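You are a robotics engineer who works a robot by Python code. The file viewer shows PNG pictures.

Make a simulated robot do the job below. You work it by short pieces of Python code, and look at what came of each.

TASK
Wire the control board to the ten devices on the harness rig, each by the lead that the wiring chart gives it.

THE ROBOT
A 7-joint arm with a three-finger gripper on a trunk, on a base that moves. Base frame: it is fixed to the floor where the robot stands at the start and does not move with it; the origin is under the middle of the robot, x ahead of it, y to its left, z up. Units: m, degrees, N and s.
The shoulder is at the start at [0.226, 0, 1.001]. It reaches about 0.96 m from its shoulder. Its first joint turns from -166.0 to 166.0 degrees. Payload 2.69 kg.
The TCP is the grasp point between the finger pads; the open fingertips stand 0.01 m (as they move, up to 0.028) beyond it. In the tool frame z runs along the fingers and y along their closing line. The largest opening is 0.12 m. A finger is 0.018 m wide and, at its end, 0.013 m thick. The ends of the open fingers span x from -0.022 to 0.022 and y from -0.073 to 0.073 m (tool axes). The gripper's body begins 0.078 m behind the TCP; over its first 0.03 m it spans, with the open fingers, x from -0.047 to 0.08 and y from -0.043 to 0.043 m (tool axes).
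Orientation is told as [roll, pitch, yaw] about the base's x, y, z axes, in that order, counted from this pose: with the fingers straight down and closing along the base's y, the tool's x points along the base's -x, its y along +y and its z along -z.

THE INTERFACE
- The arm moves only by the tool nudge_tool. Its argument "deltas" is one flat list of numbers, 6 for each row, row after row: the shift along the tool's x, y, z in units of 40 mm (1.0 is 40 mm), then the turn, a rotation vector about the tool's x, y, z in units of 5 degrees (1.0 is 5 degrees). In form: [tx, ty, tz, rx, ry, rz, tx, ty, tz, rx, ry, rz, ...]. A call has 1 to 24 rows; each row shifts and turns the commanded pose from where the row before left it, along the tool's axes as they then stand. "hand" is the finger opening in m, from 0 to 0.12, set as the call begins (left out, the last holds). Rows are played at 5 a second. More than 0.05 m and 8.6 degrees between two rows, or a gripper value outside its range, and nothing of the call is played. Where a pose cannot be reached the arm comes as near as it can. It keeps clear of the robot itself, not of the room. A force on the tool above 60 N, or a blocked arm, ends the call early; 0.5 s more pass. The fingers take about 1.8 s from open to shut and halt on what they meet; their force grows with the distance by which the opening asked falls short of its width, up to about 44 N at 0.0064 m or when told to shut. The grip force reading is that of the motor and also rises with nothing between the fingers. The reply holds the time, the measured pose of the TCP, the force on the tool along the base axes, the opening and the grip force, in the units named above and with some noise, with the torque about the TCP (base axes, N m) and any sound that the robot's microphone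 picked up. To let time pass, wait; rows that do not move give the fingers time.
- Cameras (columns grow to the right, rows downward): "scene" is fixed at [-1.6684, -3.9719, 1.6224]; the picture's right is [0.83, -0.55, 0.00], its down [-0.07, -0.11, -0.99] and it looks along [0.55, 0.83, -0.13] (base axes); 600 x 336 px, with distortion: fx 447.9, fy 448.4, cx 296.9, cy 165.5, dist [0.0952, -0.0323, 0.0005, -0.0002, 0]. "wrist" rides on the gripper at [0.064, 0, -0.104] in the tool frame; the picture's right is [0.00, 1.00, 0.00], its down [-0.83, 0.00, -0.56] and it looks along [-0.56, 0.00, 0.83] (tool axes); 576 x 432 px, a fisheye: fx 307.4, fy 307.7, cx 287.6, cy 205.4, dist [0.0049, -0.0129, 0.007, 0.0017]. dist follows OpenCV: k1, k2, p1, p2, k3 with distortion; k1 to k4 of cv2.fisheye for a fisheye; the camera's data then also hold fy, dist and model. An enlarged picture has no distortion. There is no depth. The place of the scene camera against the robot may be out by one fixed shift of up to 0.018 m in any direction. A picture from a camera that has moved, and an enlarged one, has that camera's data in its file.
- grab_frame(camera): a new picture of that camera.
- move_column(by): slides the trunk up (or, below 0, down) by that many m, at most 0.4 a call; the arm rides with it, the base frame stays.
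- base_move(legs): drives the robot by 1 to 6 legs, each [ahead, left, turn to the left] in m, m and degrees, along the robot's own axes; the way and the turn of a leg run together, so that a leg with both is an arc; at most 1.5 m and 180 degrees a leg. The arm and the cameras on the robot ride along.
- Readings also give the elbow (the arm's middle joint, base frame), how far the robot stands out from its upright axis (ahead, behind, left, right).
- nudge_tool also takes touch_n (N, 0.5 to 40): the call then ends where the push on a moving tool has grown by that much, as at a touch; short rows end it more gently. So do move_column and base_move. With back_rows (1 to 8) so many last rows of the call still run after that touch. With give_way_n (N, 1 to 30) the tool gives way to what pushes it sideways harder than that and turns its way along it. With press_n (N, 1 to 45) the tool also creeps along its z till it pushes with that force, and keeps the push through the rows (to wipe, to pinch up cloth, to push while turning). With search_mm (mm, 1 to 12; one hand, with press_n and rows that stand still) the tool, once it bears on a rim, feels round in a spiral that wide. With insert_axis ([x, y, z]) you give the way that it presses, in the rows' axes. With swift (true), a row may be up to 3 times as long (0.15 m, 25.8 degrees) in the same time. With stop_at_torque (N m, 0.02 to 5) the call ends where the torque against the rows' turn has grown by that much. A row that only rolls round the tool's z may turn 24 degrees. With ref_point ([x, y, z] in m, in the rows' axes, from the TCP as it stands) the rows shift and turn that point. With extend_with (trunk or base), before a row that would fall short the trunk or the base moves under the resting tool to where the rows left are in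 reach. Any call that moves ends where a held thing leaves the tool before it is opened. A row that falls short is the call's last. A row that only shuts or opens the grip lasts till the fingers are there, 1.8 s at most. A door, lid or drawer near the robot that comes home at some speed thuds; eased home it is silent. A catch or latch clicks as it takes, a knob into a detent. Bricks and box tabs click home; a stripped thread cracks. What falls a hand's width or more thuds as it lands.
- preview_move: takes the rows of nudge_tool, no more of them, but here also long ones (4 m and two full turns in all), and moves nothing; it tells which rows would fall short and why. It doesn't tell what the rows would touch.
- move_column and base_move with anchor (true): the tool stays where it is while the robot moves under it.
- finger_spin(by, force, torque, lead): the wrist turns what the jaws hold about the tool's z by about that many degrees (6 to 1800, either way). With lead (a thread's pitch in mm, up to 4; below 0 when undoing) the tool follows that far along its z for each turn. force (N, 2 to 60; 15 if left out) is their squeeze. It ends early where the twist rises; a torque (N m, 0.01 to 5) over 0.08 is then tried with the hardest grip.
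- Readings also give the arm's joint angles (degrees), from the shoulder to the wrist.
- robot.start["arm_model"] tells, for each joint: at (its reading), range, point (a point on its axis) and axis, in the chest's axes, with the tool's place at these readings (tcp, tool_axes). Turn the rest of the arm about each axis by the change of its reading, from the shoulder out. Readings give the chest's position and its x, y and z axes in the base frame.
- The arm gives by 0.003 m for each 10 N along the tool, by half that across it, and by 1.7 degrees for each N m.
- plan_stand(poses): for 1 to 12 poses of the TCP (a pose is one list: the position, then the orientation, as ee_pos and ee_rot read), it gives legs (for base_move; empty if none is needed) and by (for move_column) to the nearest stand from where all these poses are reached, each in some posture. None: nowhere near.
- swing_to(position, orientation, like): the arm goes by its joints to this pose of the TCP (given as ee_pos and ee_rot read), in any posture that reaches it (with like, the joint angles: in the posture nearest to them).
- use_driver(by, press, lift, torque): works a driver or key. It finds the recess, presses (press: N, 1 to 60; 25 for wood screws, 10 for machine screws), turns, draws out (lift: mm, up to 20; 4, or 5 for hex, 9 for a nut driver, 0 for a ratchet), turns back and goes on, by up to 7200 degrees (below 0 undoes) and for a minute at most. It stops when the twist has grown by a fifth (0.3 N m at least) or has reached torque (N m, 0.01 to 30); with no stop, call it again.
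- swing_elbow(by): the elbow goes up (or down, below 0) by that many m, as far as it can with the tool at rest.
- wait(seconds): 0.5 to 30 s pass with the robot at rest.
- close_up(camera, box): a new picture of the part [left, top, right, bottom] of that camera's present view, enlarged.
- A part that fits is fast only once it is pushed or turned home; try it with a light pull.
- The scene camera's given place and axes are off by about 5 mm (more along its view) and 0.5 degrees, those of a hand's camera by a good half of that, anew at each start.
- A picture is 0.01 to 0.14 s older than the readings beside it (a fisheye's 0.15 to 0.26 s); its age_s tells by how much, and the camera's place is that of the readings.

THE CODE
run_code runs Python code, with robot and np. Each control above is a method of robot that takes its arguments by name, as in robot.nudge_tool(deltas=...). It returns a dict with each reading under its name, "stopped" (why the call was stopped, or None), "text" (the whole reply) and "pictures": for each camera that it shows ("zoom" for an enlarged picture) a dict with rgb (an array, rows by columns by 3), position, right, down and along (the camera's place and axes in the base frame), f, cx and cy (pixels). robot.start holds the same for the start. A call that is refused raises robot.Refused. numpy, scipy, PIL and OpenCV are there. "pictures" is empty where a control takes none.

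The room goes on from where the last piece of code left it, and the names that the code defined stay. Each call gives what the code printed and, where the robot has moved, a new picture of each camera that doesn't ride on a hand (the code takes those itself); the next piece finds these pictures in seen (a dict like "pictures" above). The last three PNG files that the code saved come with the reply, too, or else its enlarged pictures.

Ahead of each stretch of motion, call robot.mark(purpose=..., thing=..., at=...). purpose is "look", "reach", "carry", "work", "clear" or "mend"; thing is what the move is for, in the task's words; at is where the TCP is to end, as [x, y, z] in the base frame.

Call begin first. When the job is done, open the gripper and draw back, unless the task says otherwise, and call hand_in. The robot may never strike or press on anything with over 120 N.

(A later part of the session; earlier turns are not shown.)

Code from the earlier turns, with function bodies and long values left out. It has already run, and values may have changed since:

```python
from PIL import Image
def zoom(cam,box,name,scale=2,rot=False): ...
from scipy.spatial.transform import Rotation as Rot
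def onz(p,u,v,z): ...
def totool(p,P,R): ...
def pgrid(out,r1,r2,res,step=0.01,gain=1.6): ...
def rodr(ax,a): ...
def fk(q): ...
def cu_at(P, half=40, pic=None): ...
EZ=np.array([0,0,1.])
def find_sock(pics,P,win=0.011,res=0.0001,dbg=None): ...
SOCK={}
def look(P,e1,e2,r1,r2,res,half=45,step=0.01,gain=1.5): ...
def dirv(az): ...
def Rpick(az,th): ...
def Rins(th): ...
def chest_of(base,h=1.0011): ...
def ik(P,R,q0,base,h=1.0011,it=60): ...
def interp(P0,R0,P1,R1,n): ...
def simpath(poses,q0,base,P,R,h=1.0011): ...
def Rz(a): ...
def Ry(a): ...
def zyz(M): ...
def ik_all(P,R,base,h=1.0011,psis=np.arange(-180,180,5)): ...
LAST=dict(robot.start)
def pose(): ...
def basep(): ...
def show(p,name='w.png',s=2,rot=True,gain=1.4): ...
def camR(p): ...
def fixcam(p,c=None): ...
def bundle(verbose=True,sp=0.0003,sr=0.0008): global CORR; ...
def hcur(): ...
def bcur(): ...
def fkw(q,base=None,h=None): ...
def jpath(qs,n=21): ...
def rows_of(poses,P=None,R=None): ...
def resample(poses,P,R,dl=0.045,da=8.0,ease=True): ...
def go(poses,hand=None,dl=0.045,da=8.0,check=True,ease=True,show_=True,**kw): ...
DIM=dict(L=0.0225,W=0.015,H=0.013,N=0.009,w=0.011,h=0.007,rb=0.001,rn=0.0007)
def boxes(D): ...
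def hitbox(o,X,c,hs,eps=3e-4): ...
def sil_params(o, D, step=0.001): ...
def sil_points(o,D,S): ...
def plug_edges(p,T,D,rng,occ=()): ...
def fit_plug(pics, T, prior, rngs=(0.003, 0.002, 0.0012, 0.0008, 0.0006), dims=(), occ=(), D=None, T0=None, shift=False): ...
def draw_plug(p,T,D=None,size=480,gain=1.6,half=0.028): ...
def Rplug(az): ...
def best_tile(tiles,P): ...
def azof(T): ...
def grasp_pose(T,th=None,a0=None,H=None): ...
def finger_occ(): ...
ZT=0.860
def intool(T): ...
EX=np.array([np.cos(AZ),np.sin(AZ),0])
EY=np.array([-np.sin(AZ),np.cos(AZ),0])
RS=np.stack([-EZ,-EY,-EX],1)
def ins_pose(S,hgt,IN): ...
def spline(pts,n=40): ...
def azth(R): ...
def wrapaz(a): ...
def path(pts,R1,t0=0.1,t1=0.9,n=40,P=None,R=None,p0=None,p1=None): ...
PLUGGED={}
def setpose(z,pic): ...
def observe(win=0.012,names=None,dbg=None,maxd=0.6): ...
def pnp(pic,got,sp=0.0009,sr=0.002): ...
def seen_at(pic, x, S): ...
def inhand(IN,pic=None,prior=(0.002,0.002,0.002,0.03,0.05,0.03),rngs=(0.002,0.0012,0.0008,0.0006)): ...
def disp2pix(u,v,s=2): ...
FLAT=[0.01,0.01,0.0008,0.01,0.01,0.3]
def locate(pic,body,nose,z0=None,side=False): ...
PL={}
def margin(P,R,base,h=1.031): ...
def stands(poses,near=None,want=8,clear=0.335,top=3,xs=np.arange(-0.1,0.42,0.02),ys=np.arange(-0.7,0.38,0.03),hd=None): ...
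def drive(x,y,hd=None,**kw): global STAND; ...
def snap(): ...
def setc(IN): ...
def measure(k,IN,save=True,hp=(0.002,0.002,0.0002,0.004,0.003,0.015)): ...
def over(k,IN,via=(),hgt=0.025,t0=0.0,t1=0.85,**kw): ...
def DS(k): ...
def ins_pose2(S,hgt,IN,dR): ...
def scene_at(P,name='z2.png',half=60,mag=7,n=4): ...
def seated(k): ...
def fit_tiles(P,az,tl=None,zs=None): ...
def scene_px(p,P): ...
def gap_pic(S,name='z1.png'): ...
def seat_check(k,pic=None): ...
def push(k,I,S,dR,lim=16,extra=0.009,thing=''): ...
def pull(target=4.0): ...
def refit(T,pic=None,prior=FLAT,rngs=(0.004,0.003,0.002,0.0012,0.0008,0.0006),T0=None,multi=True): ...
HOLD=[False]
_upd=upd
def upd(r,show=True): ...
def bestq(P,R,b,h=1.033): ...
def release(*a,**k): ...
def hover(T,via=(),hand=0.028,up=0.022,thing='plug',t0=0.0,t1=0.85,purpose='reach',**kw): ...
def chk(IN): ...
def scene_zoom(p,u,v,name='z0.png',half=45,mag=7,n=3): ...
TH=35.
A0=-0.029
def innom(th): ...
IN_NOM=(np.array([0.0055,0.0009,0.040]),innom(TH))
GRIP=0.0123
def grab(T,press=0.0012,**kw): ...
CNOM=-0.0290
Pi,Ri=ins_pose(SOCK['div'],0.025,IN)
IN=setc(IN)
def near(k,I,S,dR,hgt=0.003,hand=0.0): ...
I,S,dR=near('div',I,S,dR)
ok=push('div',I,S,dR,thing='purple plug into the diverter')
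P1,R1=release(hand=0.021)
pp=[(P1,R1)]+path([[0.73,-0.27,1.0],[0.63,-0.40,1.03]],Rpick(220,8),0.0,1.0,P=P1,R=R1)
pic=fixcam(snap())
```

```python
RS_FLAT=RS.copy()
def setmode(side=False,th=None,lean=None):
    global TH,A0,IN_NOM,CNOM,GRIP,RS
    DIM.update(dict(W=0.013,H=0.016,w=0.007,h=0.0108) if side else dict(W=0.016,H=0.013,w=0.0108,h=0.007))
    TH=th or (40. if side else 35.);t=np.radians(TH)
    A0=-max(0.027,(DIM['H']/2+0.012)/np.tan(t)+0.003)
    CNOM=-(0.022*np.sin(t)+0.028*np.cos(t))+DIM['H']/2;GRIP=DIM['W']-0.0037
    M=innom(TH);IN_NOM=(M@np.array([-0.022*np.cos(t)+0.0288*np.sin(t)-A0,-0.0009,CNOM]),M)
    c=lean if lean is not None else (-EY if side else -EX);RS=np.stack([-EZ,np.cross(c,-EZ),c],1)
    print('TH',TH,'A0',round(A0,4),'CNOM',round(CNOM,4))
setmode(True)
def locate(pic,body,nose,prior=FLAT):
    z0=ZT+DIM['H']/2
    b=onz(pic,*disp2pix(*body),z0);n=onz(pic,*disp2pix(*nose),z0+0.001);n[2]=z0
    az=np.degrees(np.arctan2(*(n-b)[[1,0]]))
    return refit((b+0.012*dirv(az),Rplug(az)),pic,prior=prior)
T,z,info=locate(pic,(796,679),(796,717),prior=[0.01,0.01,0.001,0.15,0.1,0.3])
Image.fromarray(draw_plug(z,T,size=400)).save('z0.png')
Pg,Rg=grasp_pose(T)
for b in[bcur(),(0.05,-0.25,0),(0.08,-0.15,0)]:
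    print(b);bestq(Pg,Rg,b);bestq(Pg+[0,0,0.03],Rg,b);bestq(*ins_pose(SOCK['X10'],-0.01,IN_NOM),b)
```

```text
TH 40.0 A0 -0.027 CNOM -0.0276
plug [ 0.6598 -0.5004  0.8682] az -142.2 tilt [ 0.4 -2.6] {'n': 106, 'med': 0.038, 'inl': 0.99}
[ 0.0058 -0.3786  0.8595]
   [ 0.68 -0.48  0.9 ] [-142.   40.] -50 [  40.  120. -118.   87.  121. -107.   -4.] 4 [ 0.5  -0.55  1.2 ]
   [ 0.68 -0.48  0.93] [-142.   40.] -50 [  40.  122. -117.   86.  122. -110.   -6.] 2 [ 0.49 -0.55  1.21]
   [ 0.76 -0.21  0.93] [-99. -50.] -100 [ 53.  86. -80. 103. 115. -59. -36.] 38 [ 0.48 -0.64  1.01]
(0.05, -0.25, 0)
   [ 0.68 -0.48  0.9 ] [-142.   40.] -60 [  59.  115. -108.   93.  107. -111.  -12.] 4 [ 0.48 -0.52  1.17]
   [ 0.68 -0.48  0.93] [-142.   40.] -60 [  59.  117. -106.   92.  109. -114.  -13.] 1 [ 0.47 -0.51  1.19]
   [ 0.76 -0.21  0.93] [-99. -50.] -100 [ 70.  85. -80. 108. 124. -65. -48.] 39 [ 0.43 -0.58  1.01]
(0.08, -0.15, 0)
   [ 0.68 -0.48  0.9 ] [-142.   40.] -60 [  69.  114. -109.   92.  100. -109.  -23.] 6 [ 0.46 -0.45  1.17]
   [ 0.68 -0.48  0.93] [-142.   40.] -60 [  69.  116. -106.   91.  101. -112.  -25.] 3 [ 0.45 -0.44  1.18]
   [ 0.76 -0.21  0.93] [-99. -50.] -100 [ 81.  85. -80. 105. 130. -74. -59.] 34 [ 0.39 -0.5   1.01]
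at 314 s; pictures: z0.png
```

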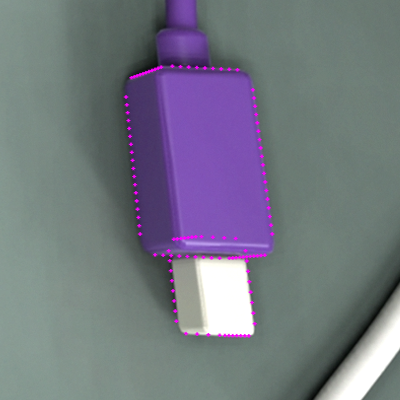

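```python
def grab(T,press=0.0012,**kw):
    Pg,Rg=grasp_pose(T,**kw);Pg=Pg-0.0009*Rg[:,1];Pc,Rc=pose()
    ps=interp(Pc,Rc,Pg+[0,0,0.016],Rg,max(1,int(np.degrees(Rot.from_matrix(Rc.T@Rg).magnitude())/4+0.99)))+interp(Pg+[0,0,0.016],Rg,Pg+[0,0,0.004],Rg,2)+interp(Pg+[0,0,0.004],Rg,Pg-[0,0,0.006],Rg,11)
    r=upd(robot.nudge_tool(deltas=rows_of(ps),touch_n=2.5),False)
    dz=r['ee_pos'][2]-Pg[2];print('touch dz %.1f'%(dz*1e3),(r['stopped'] or 'NO TOUCH')[:20])
    if dz>0.003 or not r['stopped']:
        show(snap(),'z0.png',1.5);raise RuntimeError('touch is off')
    Pc,Rc=pose()
    r=upd(robot.nudge_tool(deltas=rows_of([(Pc-press*EZ,Rc)])+[0.]*18,hand=GRIP))
    pic=fixcam(snap());T4,z,info=refit((T[0],Rplug(azof(T))),pic,prior=[0.003,0.003,0.001,0.02,0.01,0.1],rngs=(0.003,0.002,0.0012,0.0008,0.0006))
    I=intool(T4);print('in hand a,b,c',(I[0]@IN_NOM[1]*1e3).round(2),'nom',(IN_NOM[0]@IN_NOM[1]*1e3).round(1),'rot',np.degrees(Rot.from_matrix(IN_NOM[1].T@I[1]).as_rotvec()).round(1))
    Image.fromarray(draw_plug(z,T4,size=300)).save('z2.png')
    assert abs(r['finger_gap']-DIM['W'])<0.0018
    HOLD[0]=True
    return setc((I[0],IN_NOM[1]))
def upd(r,show=True):
    _upd(r,show or bool(r['stopped'] and 'left the tool' in r['stopped']))
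    if HOLD[0] and r['finger_gap']<DIM['W']-0.0025: HOLD[0]=False;raise RuntimeError('plug lost')
    return r
def lift(h=0.05,back=0.004):
    Pc,Rc=pose();a=dirv(azth(Rc)[0])
    return [(Pc+[0,0,0.012]-0.001*a,Rc),(Pc+[0,0,h]-back*a,Rc)]
T=hover(T,thing='purple lead, second plug',t0=0.0,t1=1.0,hand=0.025)
IN=grab(T)
```

```text
t=315.9 pos [0.6799, -0.4838, 0.9172] rot [-0.2, 39.8, 37.4] F [0.1, -0.2, 0.3] M [0.05, 0.02, -0.02] gap 0.0244 gf 0.0 | q [43, 115, -108, 86, 116, -115, -2] el [0.5, -0.57, 1.17] h 1.0298 | stop: None
    ["joints allow a turn about the tool's z of: [170.0, -170.0]"]
plug [ 0.6594 -0.4988  0.8695] az -142.3 tilt [ 0.4 -4.1] {'n': 113, 'med': 0.086, 'inl': 0.78}
Traceback (most recent call last):
  File "code96", line 24, in <module>
    T=hover(T,thing='purple lead, second plug',t0=0.0,t1=1.0,hand=0.025)
  File "code75", line 17, in hover
    assert info['inl']>0.88 and info['n']>85,'poor fit'
           ^^^^^^^^^^^^^^^^^^^^^^^^^^^^^^^^^
AssertionError: poor fit
at 316 s; pictures: scene, z0.png
```

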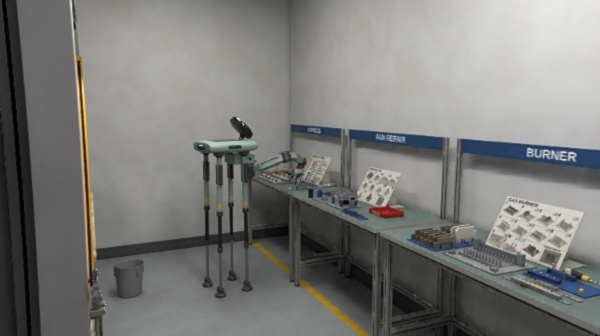

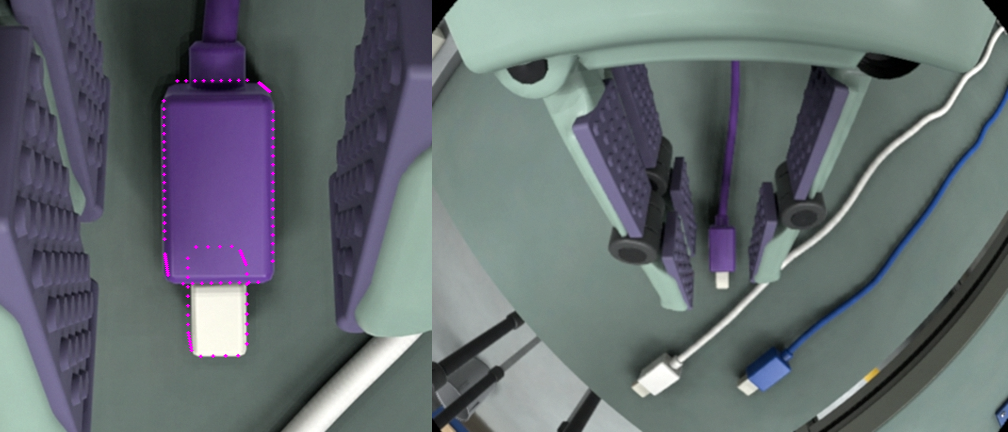

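```python
pic=fixcam(snap())
T,z,info=refit((np.array([0.6596,-0.4995,0.868]),Rplug(-142.3)),pic)
setmode(False)
PL['whiteN'],_,_=locate(pic,(2*(661-432),2*373),(2*(641-432),2*390))
PL['blueN'],_,_=locate(pic,(2*(767-432),2*370),(2*(746-432),2*387))
setmode(True)
IN=grab(T)
```

```text
plug [ 0.6595 -0.499   0.8695] az -142.0 tilt [0. 0.] {'n': 108, 'med': 0.062, 'inl': 0.73}
TH 35.0 A0 -0.0294 CNOM -0.0291
plug [ 0.5662 -0.5094  0.8662] az 169.8 tilt [-0.3  0. ] {'n': 107, 'med': 0.023, 'inl': 1.0}
plug [ 0.6121 -0.5613  0.8665] az 170.4 tilt [ 0.1 -0.2] {'n': 112, 'med': 0.04, 'inl': 0.97}
TH 40.0 A0 -0.027 CNOM -0.0276
touch dz -1.5 stopped in row 12: t
t=320.3 pos [0.6834, -0.4807, 0.894] rot [0.1, 39.9, 38.3] F [2.1, 0.4, 2.8] M [0.01, -0.03, -0.04] gap 0.014 gf 27.9 | q [42, 113, -109, 86, 115, -114, -1] el [0.51, -0.57, 1.16] h 1.0298 | stop: None
    ['mean force: [-1.12, 0.83, 3.43]', "joints allow a turn about the tool's z of: [180.0, -170.0]"]
plug [ 0.6595 -0.4983  0.8687] az -142.5 tilt [ 0.2 -0.9] {'n': 72, 'med': 0.025, 'inl': 0.94}
in hand a,b,c [ 29.76  -0.91 -25.21] nom [ 28.7  -0.9 -27.6] rot [-0.8 -0.3 -0.8]
at 320 s; pictures: scene, z2.png
```

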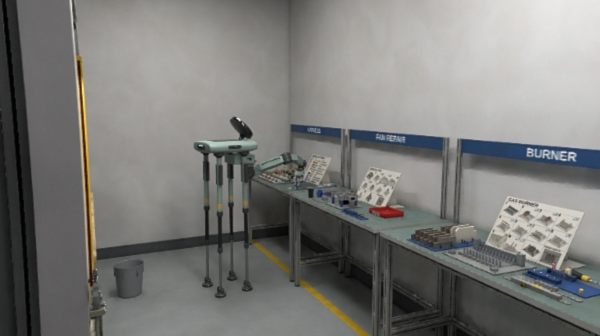

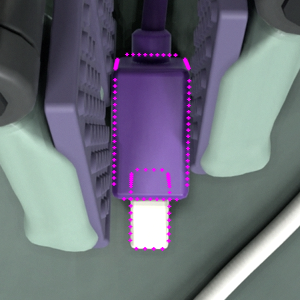

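```python
DIM['W']=0.0132
robot.mark(purpose='carry',thing='purple lead to X10',at=ins_pose(SOCK['X10'],-0.01,IN)[0].tolist())
r=go(lift(0.04),dl=0.015);a=chk(IN)
Pi,Ri=ins_pose(SOCK['X10'],0.025,IN)
r=go(path([[0.70,-0.42,1.0],[0.74,-0.29,1.0],Pi+[0,-0.005,0.02],Pi],Ri,0.0,0.75),dl=0.03,da=7)
r=upd(robot.wait(seconds=0.5),False)
I,S,dR=measure('X10',IN)
p=zoom('scene',[270,155,330,195],'z1.png',1.6)
```

```text
t=321.6 pos [0.6883, -0.4772, 0.9338] rot [0.1, 39.9, 38.3] F [0.6, 0.4, 0.2] M [0.01, -0.01, 0.0] gap 0.014 gf 26.8 | q [41, 118, -110, 84, 119, -115, -4] el [0.5, -0.56, 1.19] h 1.0279 | stop: None
    ["joints allow a turn about the tool's z of: [180.0, -160.0]"]
in hand [ 6.13  0.7  39.84] rot [ 1.4 -1.4 -1.2] {'n': 79, 'med': 0.046, 'inl': 0.96}
t=325.5 pos [0.7604, -0.2178, 0.9646] rot [0.2, -50.0, 80.3] F [-0.4, -0.2, 0.4] M [0.03, -0.03, -0.02] gap 0.014 gf 27.3 | q [52, 84, -72, 102, 113, -65, -32] el [0.49, -0.63, 1.0] h 1.0291 | stop: None
    ["joints allow a turn about the tool's z of: [230.0, -140.0]"]
in hand [ 5.62  0.9  40.7 ] rot [ 0.1 -0.  -1.6] {'n': 72, 'med': 0.075, 'inl': 0.89}
pnp ['fan', 'return', 'over', 'water', 'X9', 'X10'] [0.06 0.09 0.1  0.07 0.13 0.19] | block-pnp [-0.18 -0.04 -0.35] 89 1.0 | tip-pnp [-0.72 -3.12 23.31]
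at 326 s; pictures: scene, z0.png, z1.png
```

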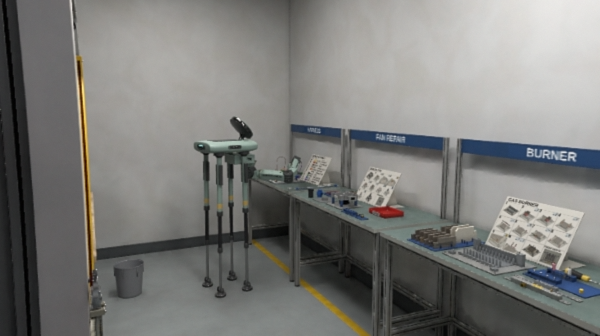

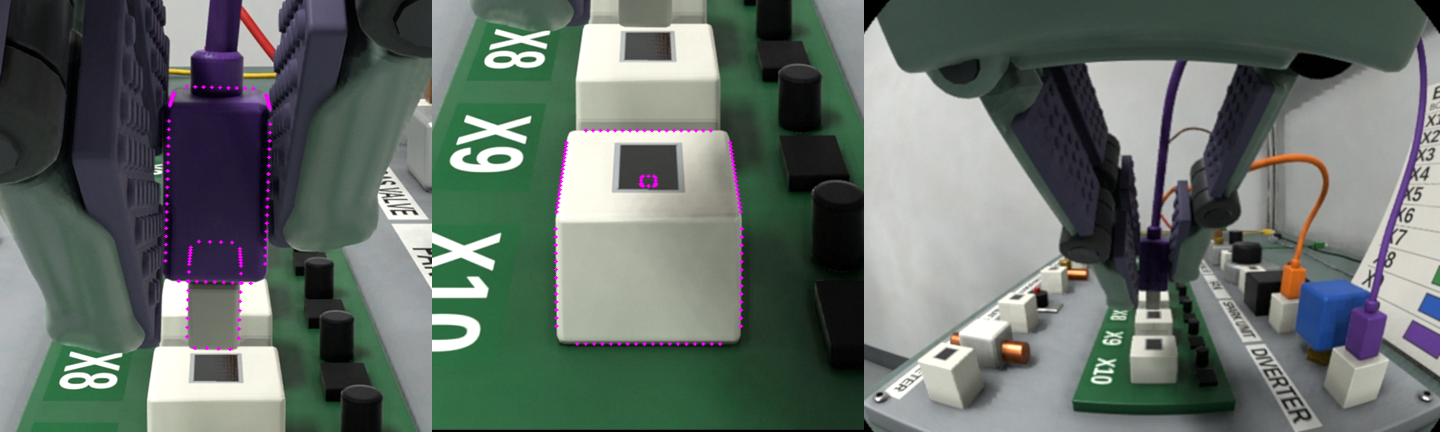

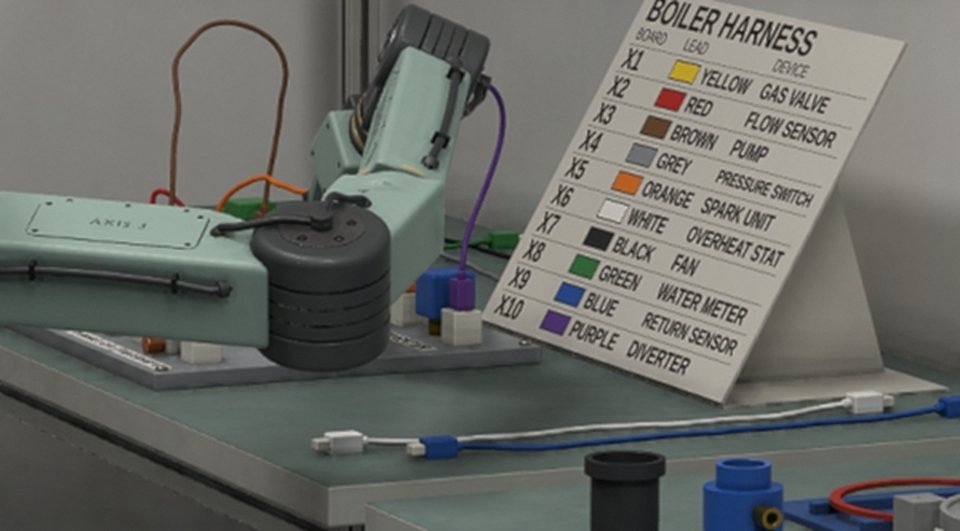

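```python
CNOM=-0.0272;I=setc(I)
I,S,dR=near('X10',I,S,dR)
ok=push('X10',I,S,dR,thing='purple plug into X10');print(ok)
if ok: PLUGGED['X10']='purple';f=pull(5)
```

```text
in hand [ 5.78  0.9  40.36] rot [ 0. -0. -1.] {'n': 72, 'med': 0.053, 'inl': 1.0}
pnp ['over', 'water'] [0.01 0.02] | block-pnp [ 0.16 -0.46 -0.34] 61 1.0 | tip-pnp [-0.32  0.79  3.35]
t=332.2 pos [0.7621, -0.2145, 0.9296] rot [-1.9, -51.0, 82.2] F [-3.5, -0.4, 3.1] M [-0.01, 0.11, 0.07] gap 0.014 gf 26.9 | q [53, 80, -75, 104, 110, -62, -34] el [0.48, -0.63, 0.98] h 1.0287 | stop: stopped in row 19: the force on the tool changed by as much as was asked; the commanded pose now lies on the row's line, as far along as the tool got
    ['mean force: [-2.68, -0.87, 16.11]', "joints allow a turn about the tool's z of: [240.0, -140.0]", 'heard: snap', "stopped in row 19: the force on the tool changed by as much as was asked; the commanded pose now lies on the row's line, as far along as the tool got"]
tip depth mm 11.0
True
pull 1.2 N after 11.0 mm ['heard: pop']
pull 0.4 N after 1.4 mm []
at 335 s; pictures: scene, z0.png, z1.png
```

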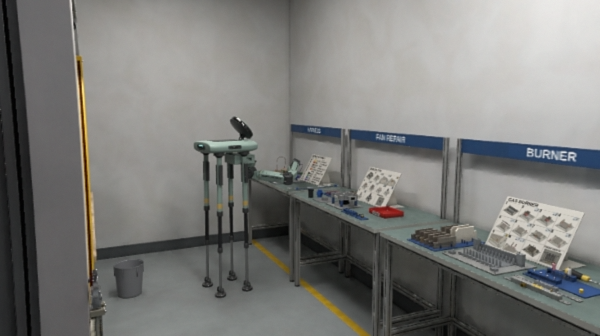

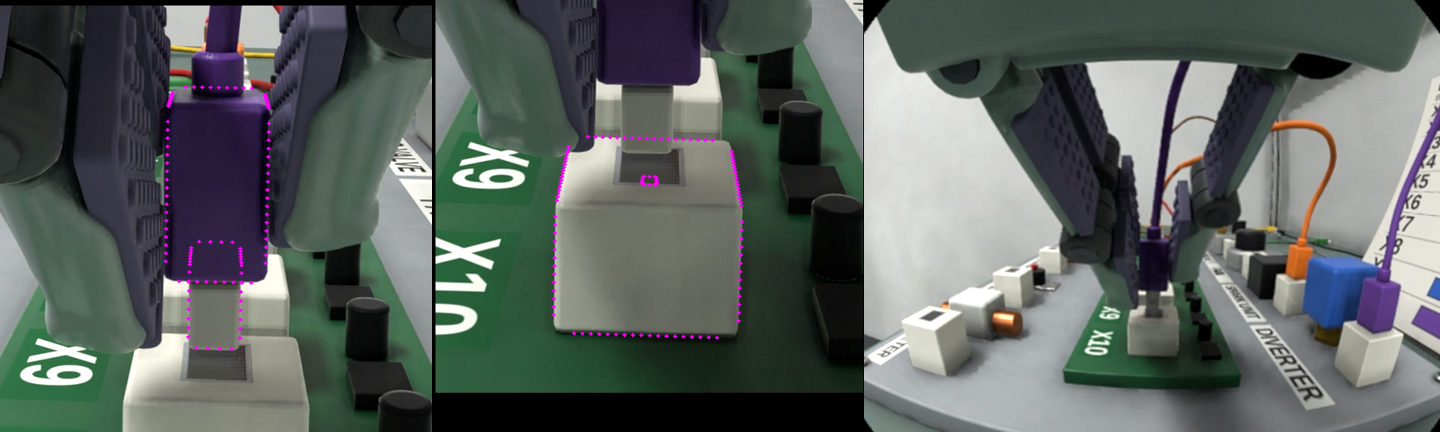

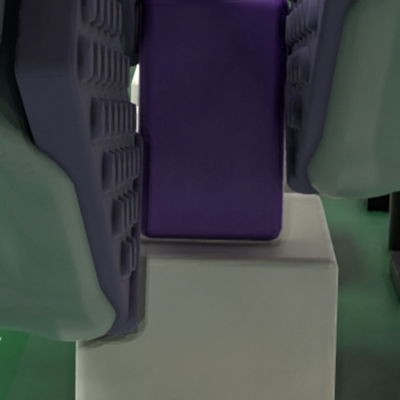

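```python
PLUGGED.pop('X10')
def pull(target=3.5):
    f=LAST['wrist_force'][2] if LAST['stopped'] else LAST.get('mean force',LAST['wrist_force'])[2]
    for i in range(3):
        P,R=pose();d=min(0.008 if f>8 else 0.004,(f+target)*(0.0005 if f>8 else 0.00042))
        r=upd(robot.nudge_tool(deltas=rows_of(interp(P,R,P+d*EZ,R,3))+[0.]*18),False)
        f=r['mean force'][2];print('pull %.1f N after %.1f mm'%(-f,d*1e3),[l for l in r['text'].split('\n') if 'heard' in l])
        assert 'pop' not in r['text']
        if f<-2.0:break
    return -f
r=upd(robot.wait(seconds=0.5))
I,S,dR=measure('X10',I)
```

```text
t=335.3 pos [0.7602, -0.2145, 0.9408] rot [-2.3, -50.9, 82.3] F [-0.4, 0.1, -0.1] M [0.0, 0.02, -0.01] gap 0.014 gf 26.9 | q [52, 81, -74, 104, 110, -63, -34] el [0.48, -0.63, 0.98] h 1.0288 | stop: None
    ['mean force: [-0.13, -0.29, -0.5]']
in hand [ 5.73  1.13 40.3 ] rot [-0.  -0.1 -1.6] {'n': 72, 'med': 0.048, 'inl': 0.99}
pnp ['over', 'water'] [0.01 0.01] | block-pnp [-0.17 -0.1  -0.36] 52 1.0 | tip-pnp [0.31 0.51 0.87]
at 335 s; pictures: scene, z0.png
```

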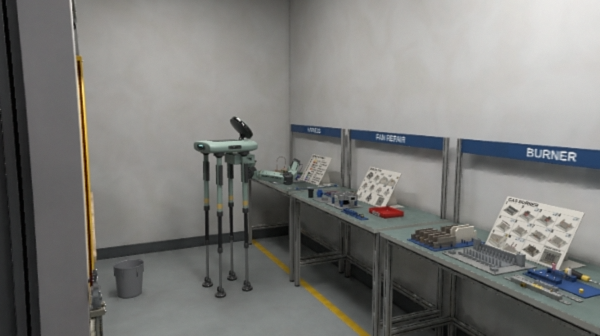

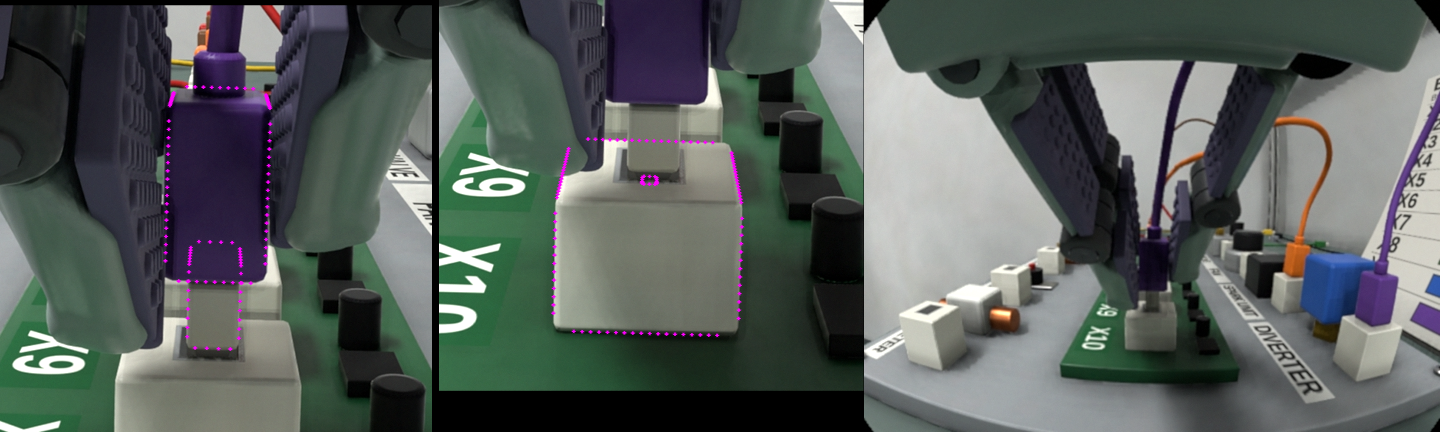

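```python
Pc,Rc=pose();P1=Pc-0.0003*EX-0.0003*EY-0.0003*EZ
robot.mark(purpose='mend',thing='purple plug into X10',at=(P1-0.011*EZ).tolist())
r=upd(robot.nudge_tool(deltas=rows_of([(P1,Rc)]+interp(P1,Rc,P1-0.020*EZ,Rc,15))+[0.]*12,touch_n=16))
a=gap_pic(S)
if 'snap' in r['text']: PLUGGED['X10']='purple';f=pull()
Image.fromarray(np.hstack([a,gap_pic(S)])).resize((800,400)).save('z1.png')
```

```text
t=339.4 pos [0.7606, -0.2154, 0.9299] rot [-2.5, -52.1, 82.6] F [-3.5, -0.6, 3.4] M [0.02, 0.05, 0.08] gap 0.0145 gf 27.4 | q [53, 80, -75, 104, 110, -62, -35] el [0.48, -0.63, 0.97] h 1.0253 | stop: stopped in row 18: the force on the tool changed by as much as was asked; the commanded pose now lies on the row's line, as far along as the tool got
    ['mean force: [-2.07, 0.32, 16.97]', "joints allow a turn about the tool's z of: [240.0, -140.0]", 'heard: snap', "stopped in row 18: the force on the tool changed by as much as was asked; the commanded pose now lies on the row's line, as far along as the tool got"]
pull 3.6 N after 2.9 mm []
at 341 s; pictures: scene, z1.png
```

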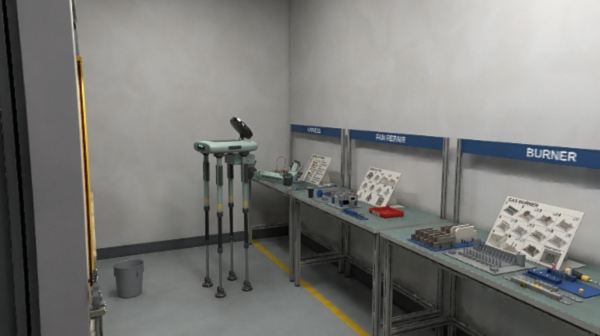

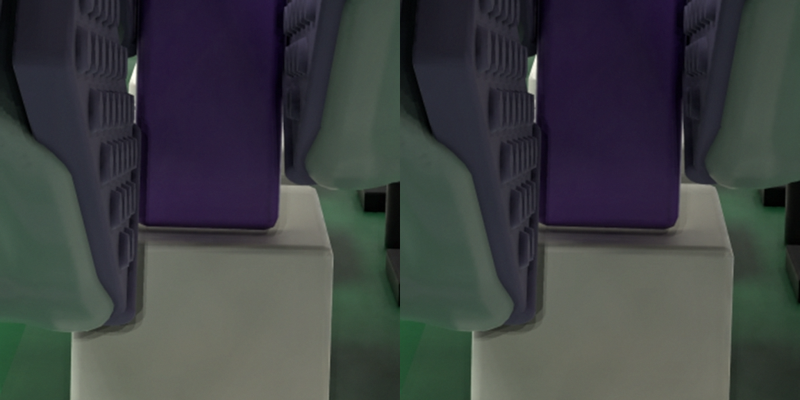

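```python
P1,R1=release(hand=0.020)
setmode(False)
b=(0.12,0.44,0)
Pg,Rg=grasp_pose(PL['yellowN'])
bestq(Pg,Rg,b);bestq(Pg+[0,0,0.06],Rg,b);bestq(*ins_pose(SOCK['X1'],-0.01,IN_NOM),b);bestq((1.07,0.38,0.896),Rpick(38,35),b);bestq(*ins_pose(SOCK['gas'],-0.01,IN_NOM),b);bestq((0.9,0.1,1.16),Rpick(171,-50),b)
robot.mark(purpose='reach',thing='yellow lead, first plug',at=Pg.tolist())
r=go([(P1,R1)]+path([[0.70,-0.29,1.0],[0.655,-0.28,1.03]],Rpick(175,0),0.0,1.0,P=P1,R=R1),hand=0.022)
pic=fixcam(snap());show(pic,s=1.3)
p=zoom('scene',[255,150,325,189],'z1.png',1.6)
```

```text
TH 35.0 A0 -0.0294 CNOM -0.0291
   [0.84 0.56 0.9 ] [171.  35.] -60 [  22.  110. -113.   66.  144. -103.   47.] 12 [0.68 0.34 1.14]
   [0.84 0.56 0.96] [171.  35.] -60 [  21.  114. -111.   64.  146. -108.   48.] 7 [0.67 0.35 1.17]
   [0.8  0.19 0.93] [171. -55.] -90 [107.  92. -85. 135.  55. -51.  51.] 12 [0.27 0.09 1.05]
   [1.07 0.38 0.9 ] [38. 35.] -70 [  46.  105. -104.   68.  124.  -51.  155.] 17 [0.61 0.21 1.12]
   [0.89 0.06 0.93] [171. -55.] -100 [ 97.  84. -81. 105.  68. -48.  23.] 40 [0.34 0.08 1.  ]
   [0.9  0.1  1.16] [171. -50.] -120 [ 77.  93. -49.  89.  75. -84.  17.] 31 [0.45 0.1  1.07]
t=345.0 pos [0.6547, -0.2793, 1.0296] rot [0.4, 0.0, -5.2] F [-0.2, 0.5, 0.5] M [-0.01, -0.03, 0.01] gap 0.022 gf 0.1 | q [47, 114, -71, 104, 118, -101, 71] el [0.48, -0.58, 1.18] h 1.0252 | stop: None
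    ["joints allow a turn about the tool's z of: [100.0, -250.0]"]
at 345 s; pictures: scene, w.png, z1.png
```

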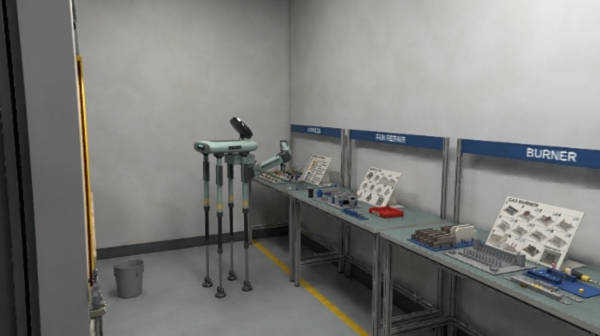

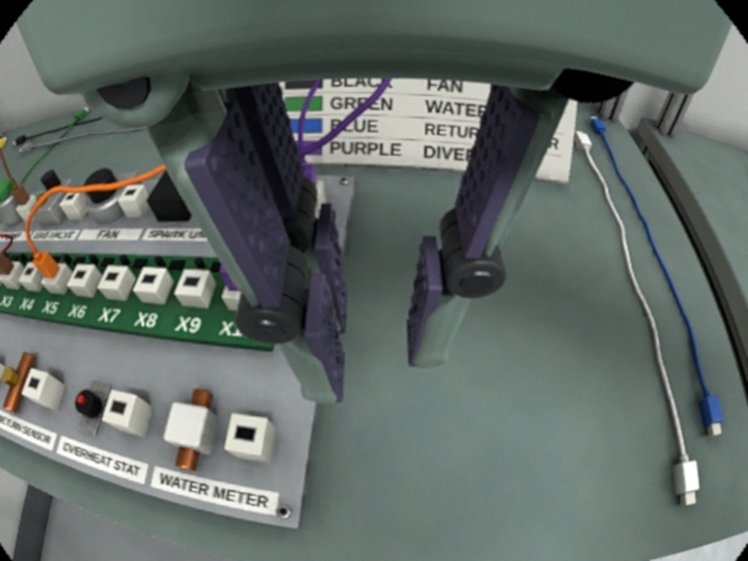

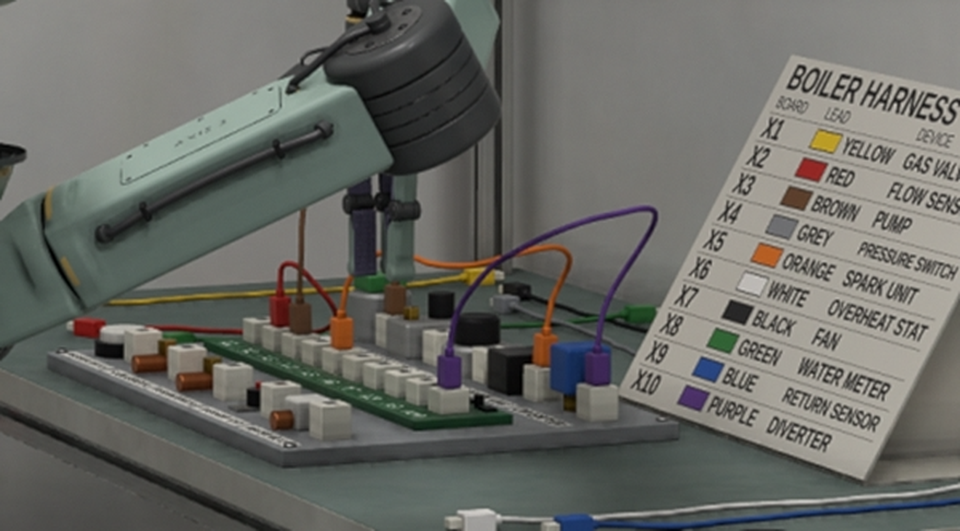

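```python
drive(0.12,0.44,hd=0)
r=upd(robot.wait(seconds=0.5),False)
pic=fixcam(snap());T,zz,info=refit(PL['yellowN'],pic)
def hover(T,via=(),hand=0.028,up=0.022,thing='plug',t0=0.0,t1=0.85,purpose='reach',**kw):
    Pg,Rg=grasp_pose(T,**kw)
    robot.mark(purpose=purpose,thing=thing,at=Pg.tolist())
    r=go(path(list(via)+[Pg+[0,0,up+0.035]-0.01*dirv(azof(T)),Pg+[0,0,up]],Rg,t0,t1),hand=hand,dl=0.04)
    r=upd(robot.wait(seconds=0.5),False)
    pic=fixcam(snap());T,z,info=refit((np.r_[T[0][:2],ZT+DIM['H']/2],Rplug(azof(T))),pic)
    a=draw_plug(z,T,size=432);b=np.clip(pic['rgb'][::-1,::-1]*1.4,0,255).astype(np.uint8)
    Image.fromarray(np.hstack([a,b])).save('z0.png')
    assert info['inl']>0.85 and info['n']>85,'poor fit'
    return T
T=hover(T,thing='yellow lead, first plug',t1=0.95)
IN=grab(T)
```

```text
t=351.6 pos [0.7913, 0.5021, 1.0302] rot [0.3, 0.0, -7.8] F [1.1, 0.0, -0.7] M [-0.04, 0.05, 0.01] gap 0.022 gf 0.0 | q [47, 114, -71, 104, 118, -101, 70] el [0.6, 0.21, 1.18] h 1.0252 | stop: None
plug [0.8131 0.5611 0.8657] az 178.9 tilt [-0.8  0.7] {'n': 72, 'med': 0.024, 'inl': 1.0}
t=354.0 pos [0.8402, 0.5622, 0.9195] rot [-0.1, 35.1, -1.1] F [-1.3, -0.7, -0.6] M [0.01, 0.0, -0.01] gap 0.028 gf 0.1 | q [21, 103, -95, 69, 131, -113, 53] el [0.7, 0.32, 1.1] h 1.0253 | stop: None
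    ["joints allow a turn about the tool's z of: [130.0, -220.0]"]
plug [0.8135 0.5633 0.867 ] az 179.1 tilt [-0.2  0. ] {'n': 113, 'med': 0.034, 'inl': 1.0}
touch dz -0.8 stopped in row 8: th
t=357.8 pos [0.8418, 0.5611, 0.8957] rot [0.2, 34.9, -1.0] F [-0.2, 0.8, 0.1] M [0.0, 0.01, 0.01] gap 0.0163 gf 20.9 | q [21, 101, -96, 70, 130, -111, 52] el [0.7, 0.32, 1.09] h 1.0251 | stop: None
    ['mean force: [-0.09, 0.48, 0.64]', "joints allow a turn about the tool's z of: [140.0, -220.0]"]
plug [0.8125 0.5629 0.8673] az 177.9 tilt [ 0.  -0.9] {'n': 79, 'med': 0.032, 'inl': 1.0}
in hand a,b,c [ 29.38  -1.19 -28.37] nom [ 27.9  -0.9 -29.1] rot [-0.7 -0.1 -0.9]
at 358 s; pictures: scene, z0.png, z2.png
```

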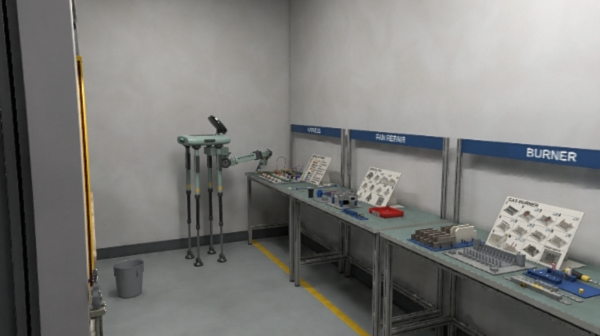

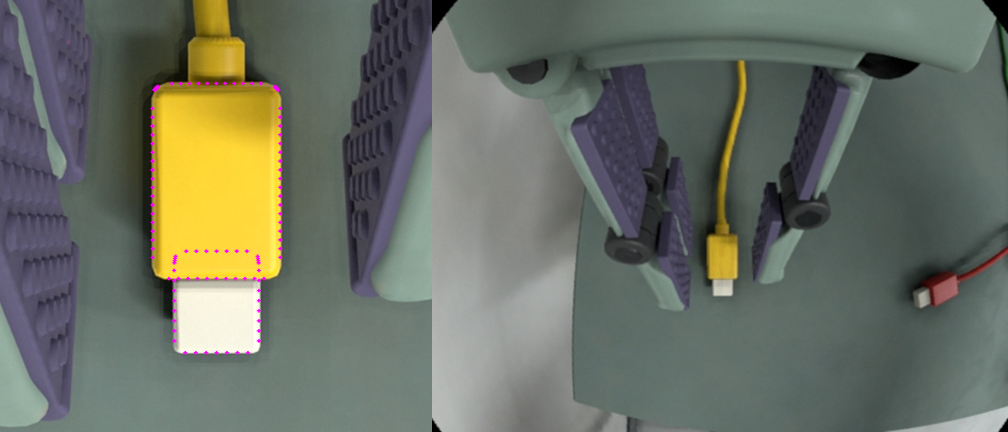

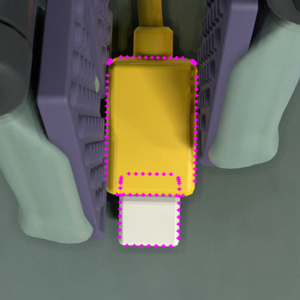

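```python
robot.mark(purpose='carry',thing='yellow lead to X1',at=ins_pose(SOCK['X1'],-0.01,IN)[0].tolist())
r=go(lift(0.045,0.0),dl=0.015);a=chk(IN)
def carry(k,IN,via,last=(0,0,0.022),t0=0.0,t1=0.8,dl=0.03,**kw):
    Pi,Ri=ins_pose(SOCK[k],0.025,IN)
    r=go(path(list(via)+[Pi+last[0]*EX+last[1]*EY+last[2]*EZ,Pi],Ri,t0,t1,**kw),dl=dl,da=7)
    r=upd(robot.wait(seconds=0.5),False)
    return measure(k,IN)
I,S,dR=carry('X1',IN,[[0.79,0.48,0.99],[0.77,0.32,0.995]],last=(-0.005,0.02,0.02))
p=zoom('scene',[245,150,315,189],'z1.png',1.6)
```

```text
t=359.3 pos [0.8427, 0.5602, 0.9393] rot [0.2, 34.9, -1.0] F [0.5, -0.1, -0.2] M [0.01, -0.01, -0.03] gap 0.0163 gf 20.5 | q [20, 104, -94, 68, 132, -115, 53] el [0.7, 0.33, 1.11] h 1.0251 | stop: None
    ["joints allow a turn about the tool's z of: [130.0, -220.0]"]
in hand [ 7.65  1.09 40.38] rot [-0.3  0.1 -0.5] {'n': 79, 'med': 0.031, 'inl': 0.95}
t=363.2 pos [0.8016, 0.1899, 0.9686] rot [-0.5, -54.5, -8.6] F [-0.5, -0.1, -0.3] M [0.04, -0.01, 0.03] gap 0.0163 gf 20.7 | q [103, 83, -72, 137, 62, -65, 43] el [0.3, 0.07, 1.0] h 1.0281 | stop: None
    ["joints allow a turn about the tool's z of: [170.0, -110.0]"]
in hand [ 7.57  1.05 40.76] rot [-0.  -0.  -0.4] {'n': 80, 'med': 0.045, 'inl': 0.99}
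pnp ['X1', 'X4', 'gas', 'fan'] [0.04 0.07 0.09 0.05] | block-pnp [ 0.4   0.   -0.45] 87 1.0 | tip-pnp [ 2.24  0.6  29.45]
at 364 s; pictures: scene, z0.png, z1.png
```

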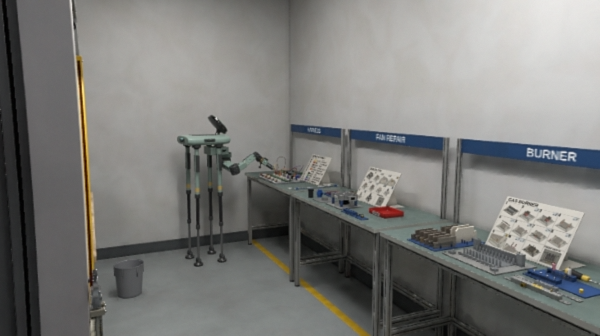

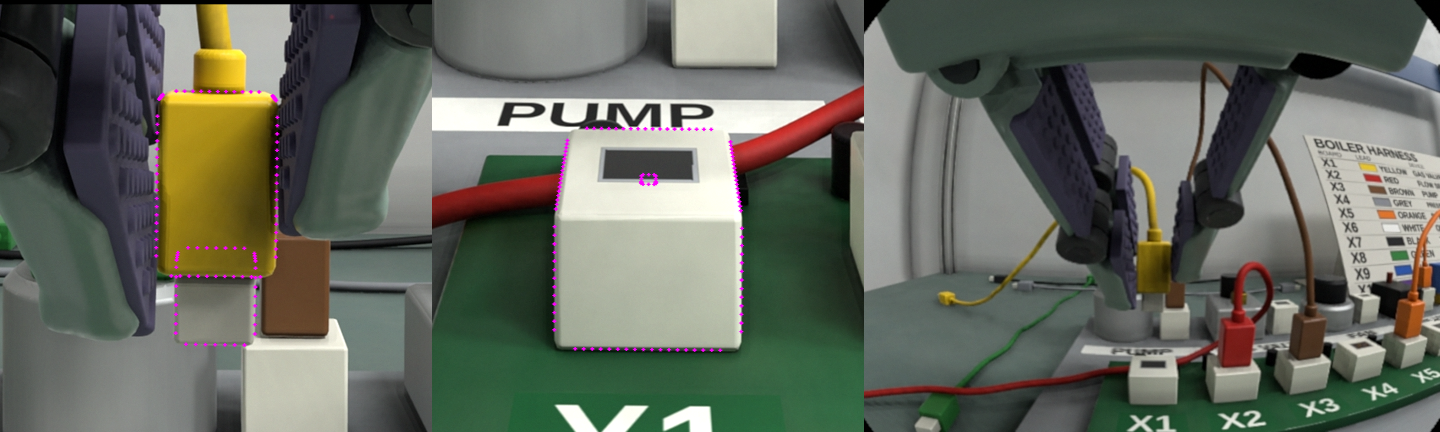

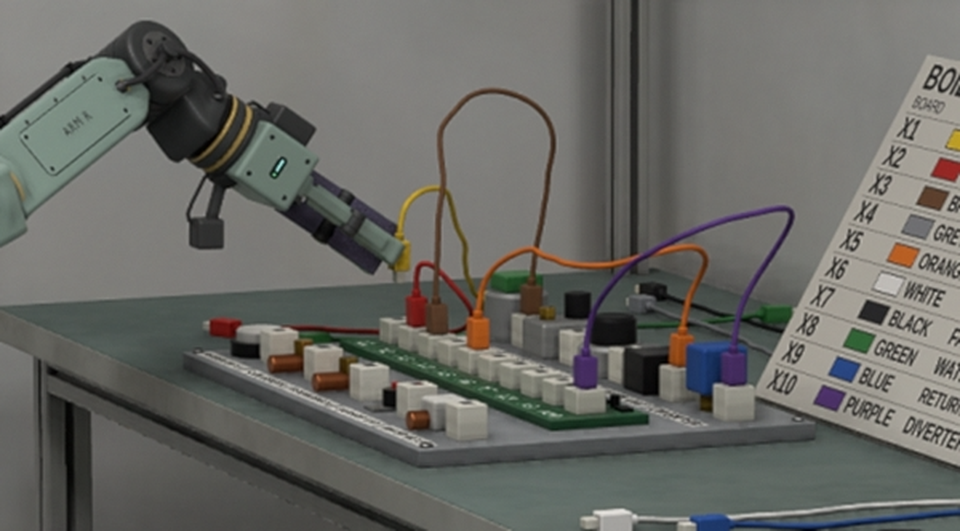

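```python
def finish(k,colour,I,S,dR):
    I,S,dR=near(k,I,S,dR)
    ok=push(k,I,S,dR,thing='%s plug into %s'%(colour,k));print('snap',ok)
    if ok:
        PLUGGED[k]=colour;f=pull();assert f>1.5
    return ok,I,S,dR
ok,I,S,dR=finish('X1','yellow',I,S,dR)
```

```text
in hand [ 7.5   1.18 40.73] rot [-0.  -0.  -0.7] {'n': 80, 'med': 0.04, 'inl': 0.91}
pnp ['X4'] [0.01] | block-pnp [-0.13  0.07 -0.38] 54 1.0 | tip-pnp [-2.49  0.98 -0.14]
t=370.0 pos [0.7986, 0.1909, 0.9283] rot [-2.1, -56.7, -7.6] F [-2.6, 0.2, 3.0] M [0.02, 0.04, 0.03] gap 0.0163 gf 44.1 | q [106, 79, -79, 139, 53, -62, 44] el [0.29, 0.08, 0.96] h 1.0243 | stop: stopped in row 18: the force on the tool changed by as much as was asked; the commanded pose now lies on the row's line, as far along as the tool got
    ["joints allow a turn about the tool's z of: [170.0, -100.0]", 'heard: snap', "stopped in row 18: the force on the tool changed by as much as was asked; the commanded pose now lies on the row's line, as far along as the tool got"]
tip depth mm 11.5
snap True
pull 1.3 N after 2.7 mm []
pull 3.2 N after 0.9 mm []
at 373 s; pictures: scene, z0.png, z1.png
```

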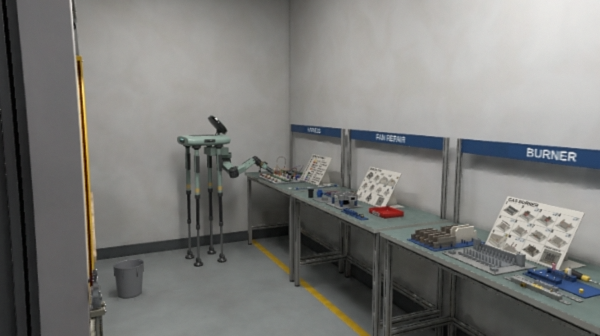

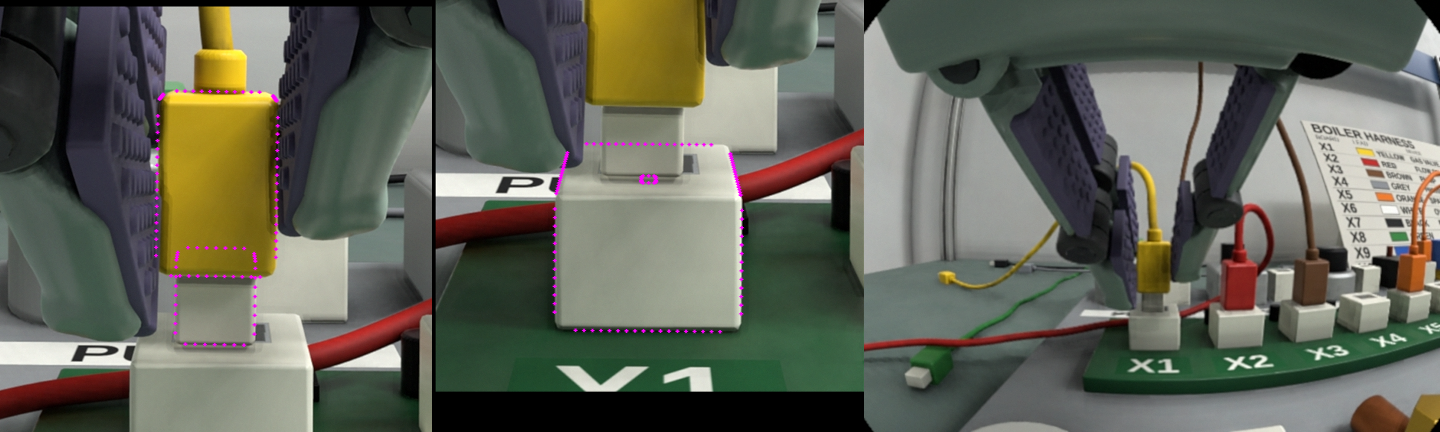

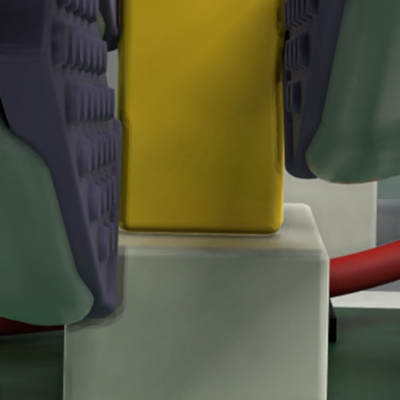

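```python
def near(k,I,S,dR,hgt=0.0045,hand=0.0):
    r=go([ins_pose2(S,hgt,I,dR)],dl=0.008,check=False,show_=False,hand=hand)
    r=upd(robot.wait(seconds=0.5),False)
    return measure(k,I)
pic=fixcam(snap());print(onz(pic,*disp2pix(2*83,2*277),0.8665))
P1,R1=release()
robot.mark(purpose='reach',thing='yellow lead, second plug',at=[1.03,0.39,0.896])
r=go([(P1,R1)]+path([[0.77,0.30,1.02],[0.90,0.41,1.05]],Rpick(85,10),0.0,1.0,P=P1,R=R1))
r=upd(robot.wait(seconds=0.5),False)
pic=fixcam(snap());show(pic)
```

```text
[1.0176 0.3972 0.8665]
t=377.3 pos [0.9004, 0.4095, 1.0525] rot [0.2, 10.0, -94.7] F [-0.3, -0.2, -0.2] M [0.0, -0.02, -0.02] gap 0.0219 gf 0.0 | q [47, 108, -72, 81, 113, -103, 134] el [0.61, 0.19, 1.15] h 1.0321 | stop: None
    ["joints allow a turn about the tool's z of: [40.0, -310.0]"]
at 378 s; pictures: scene, w.png
```

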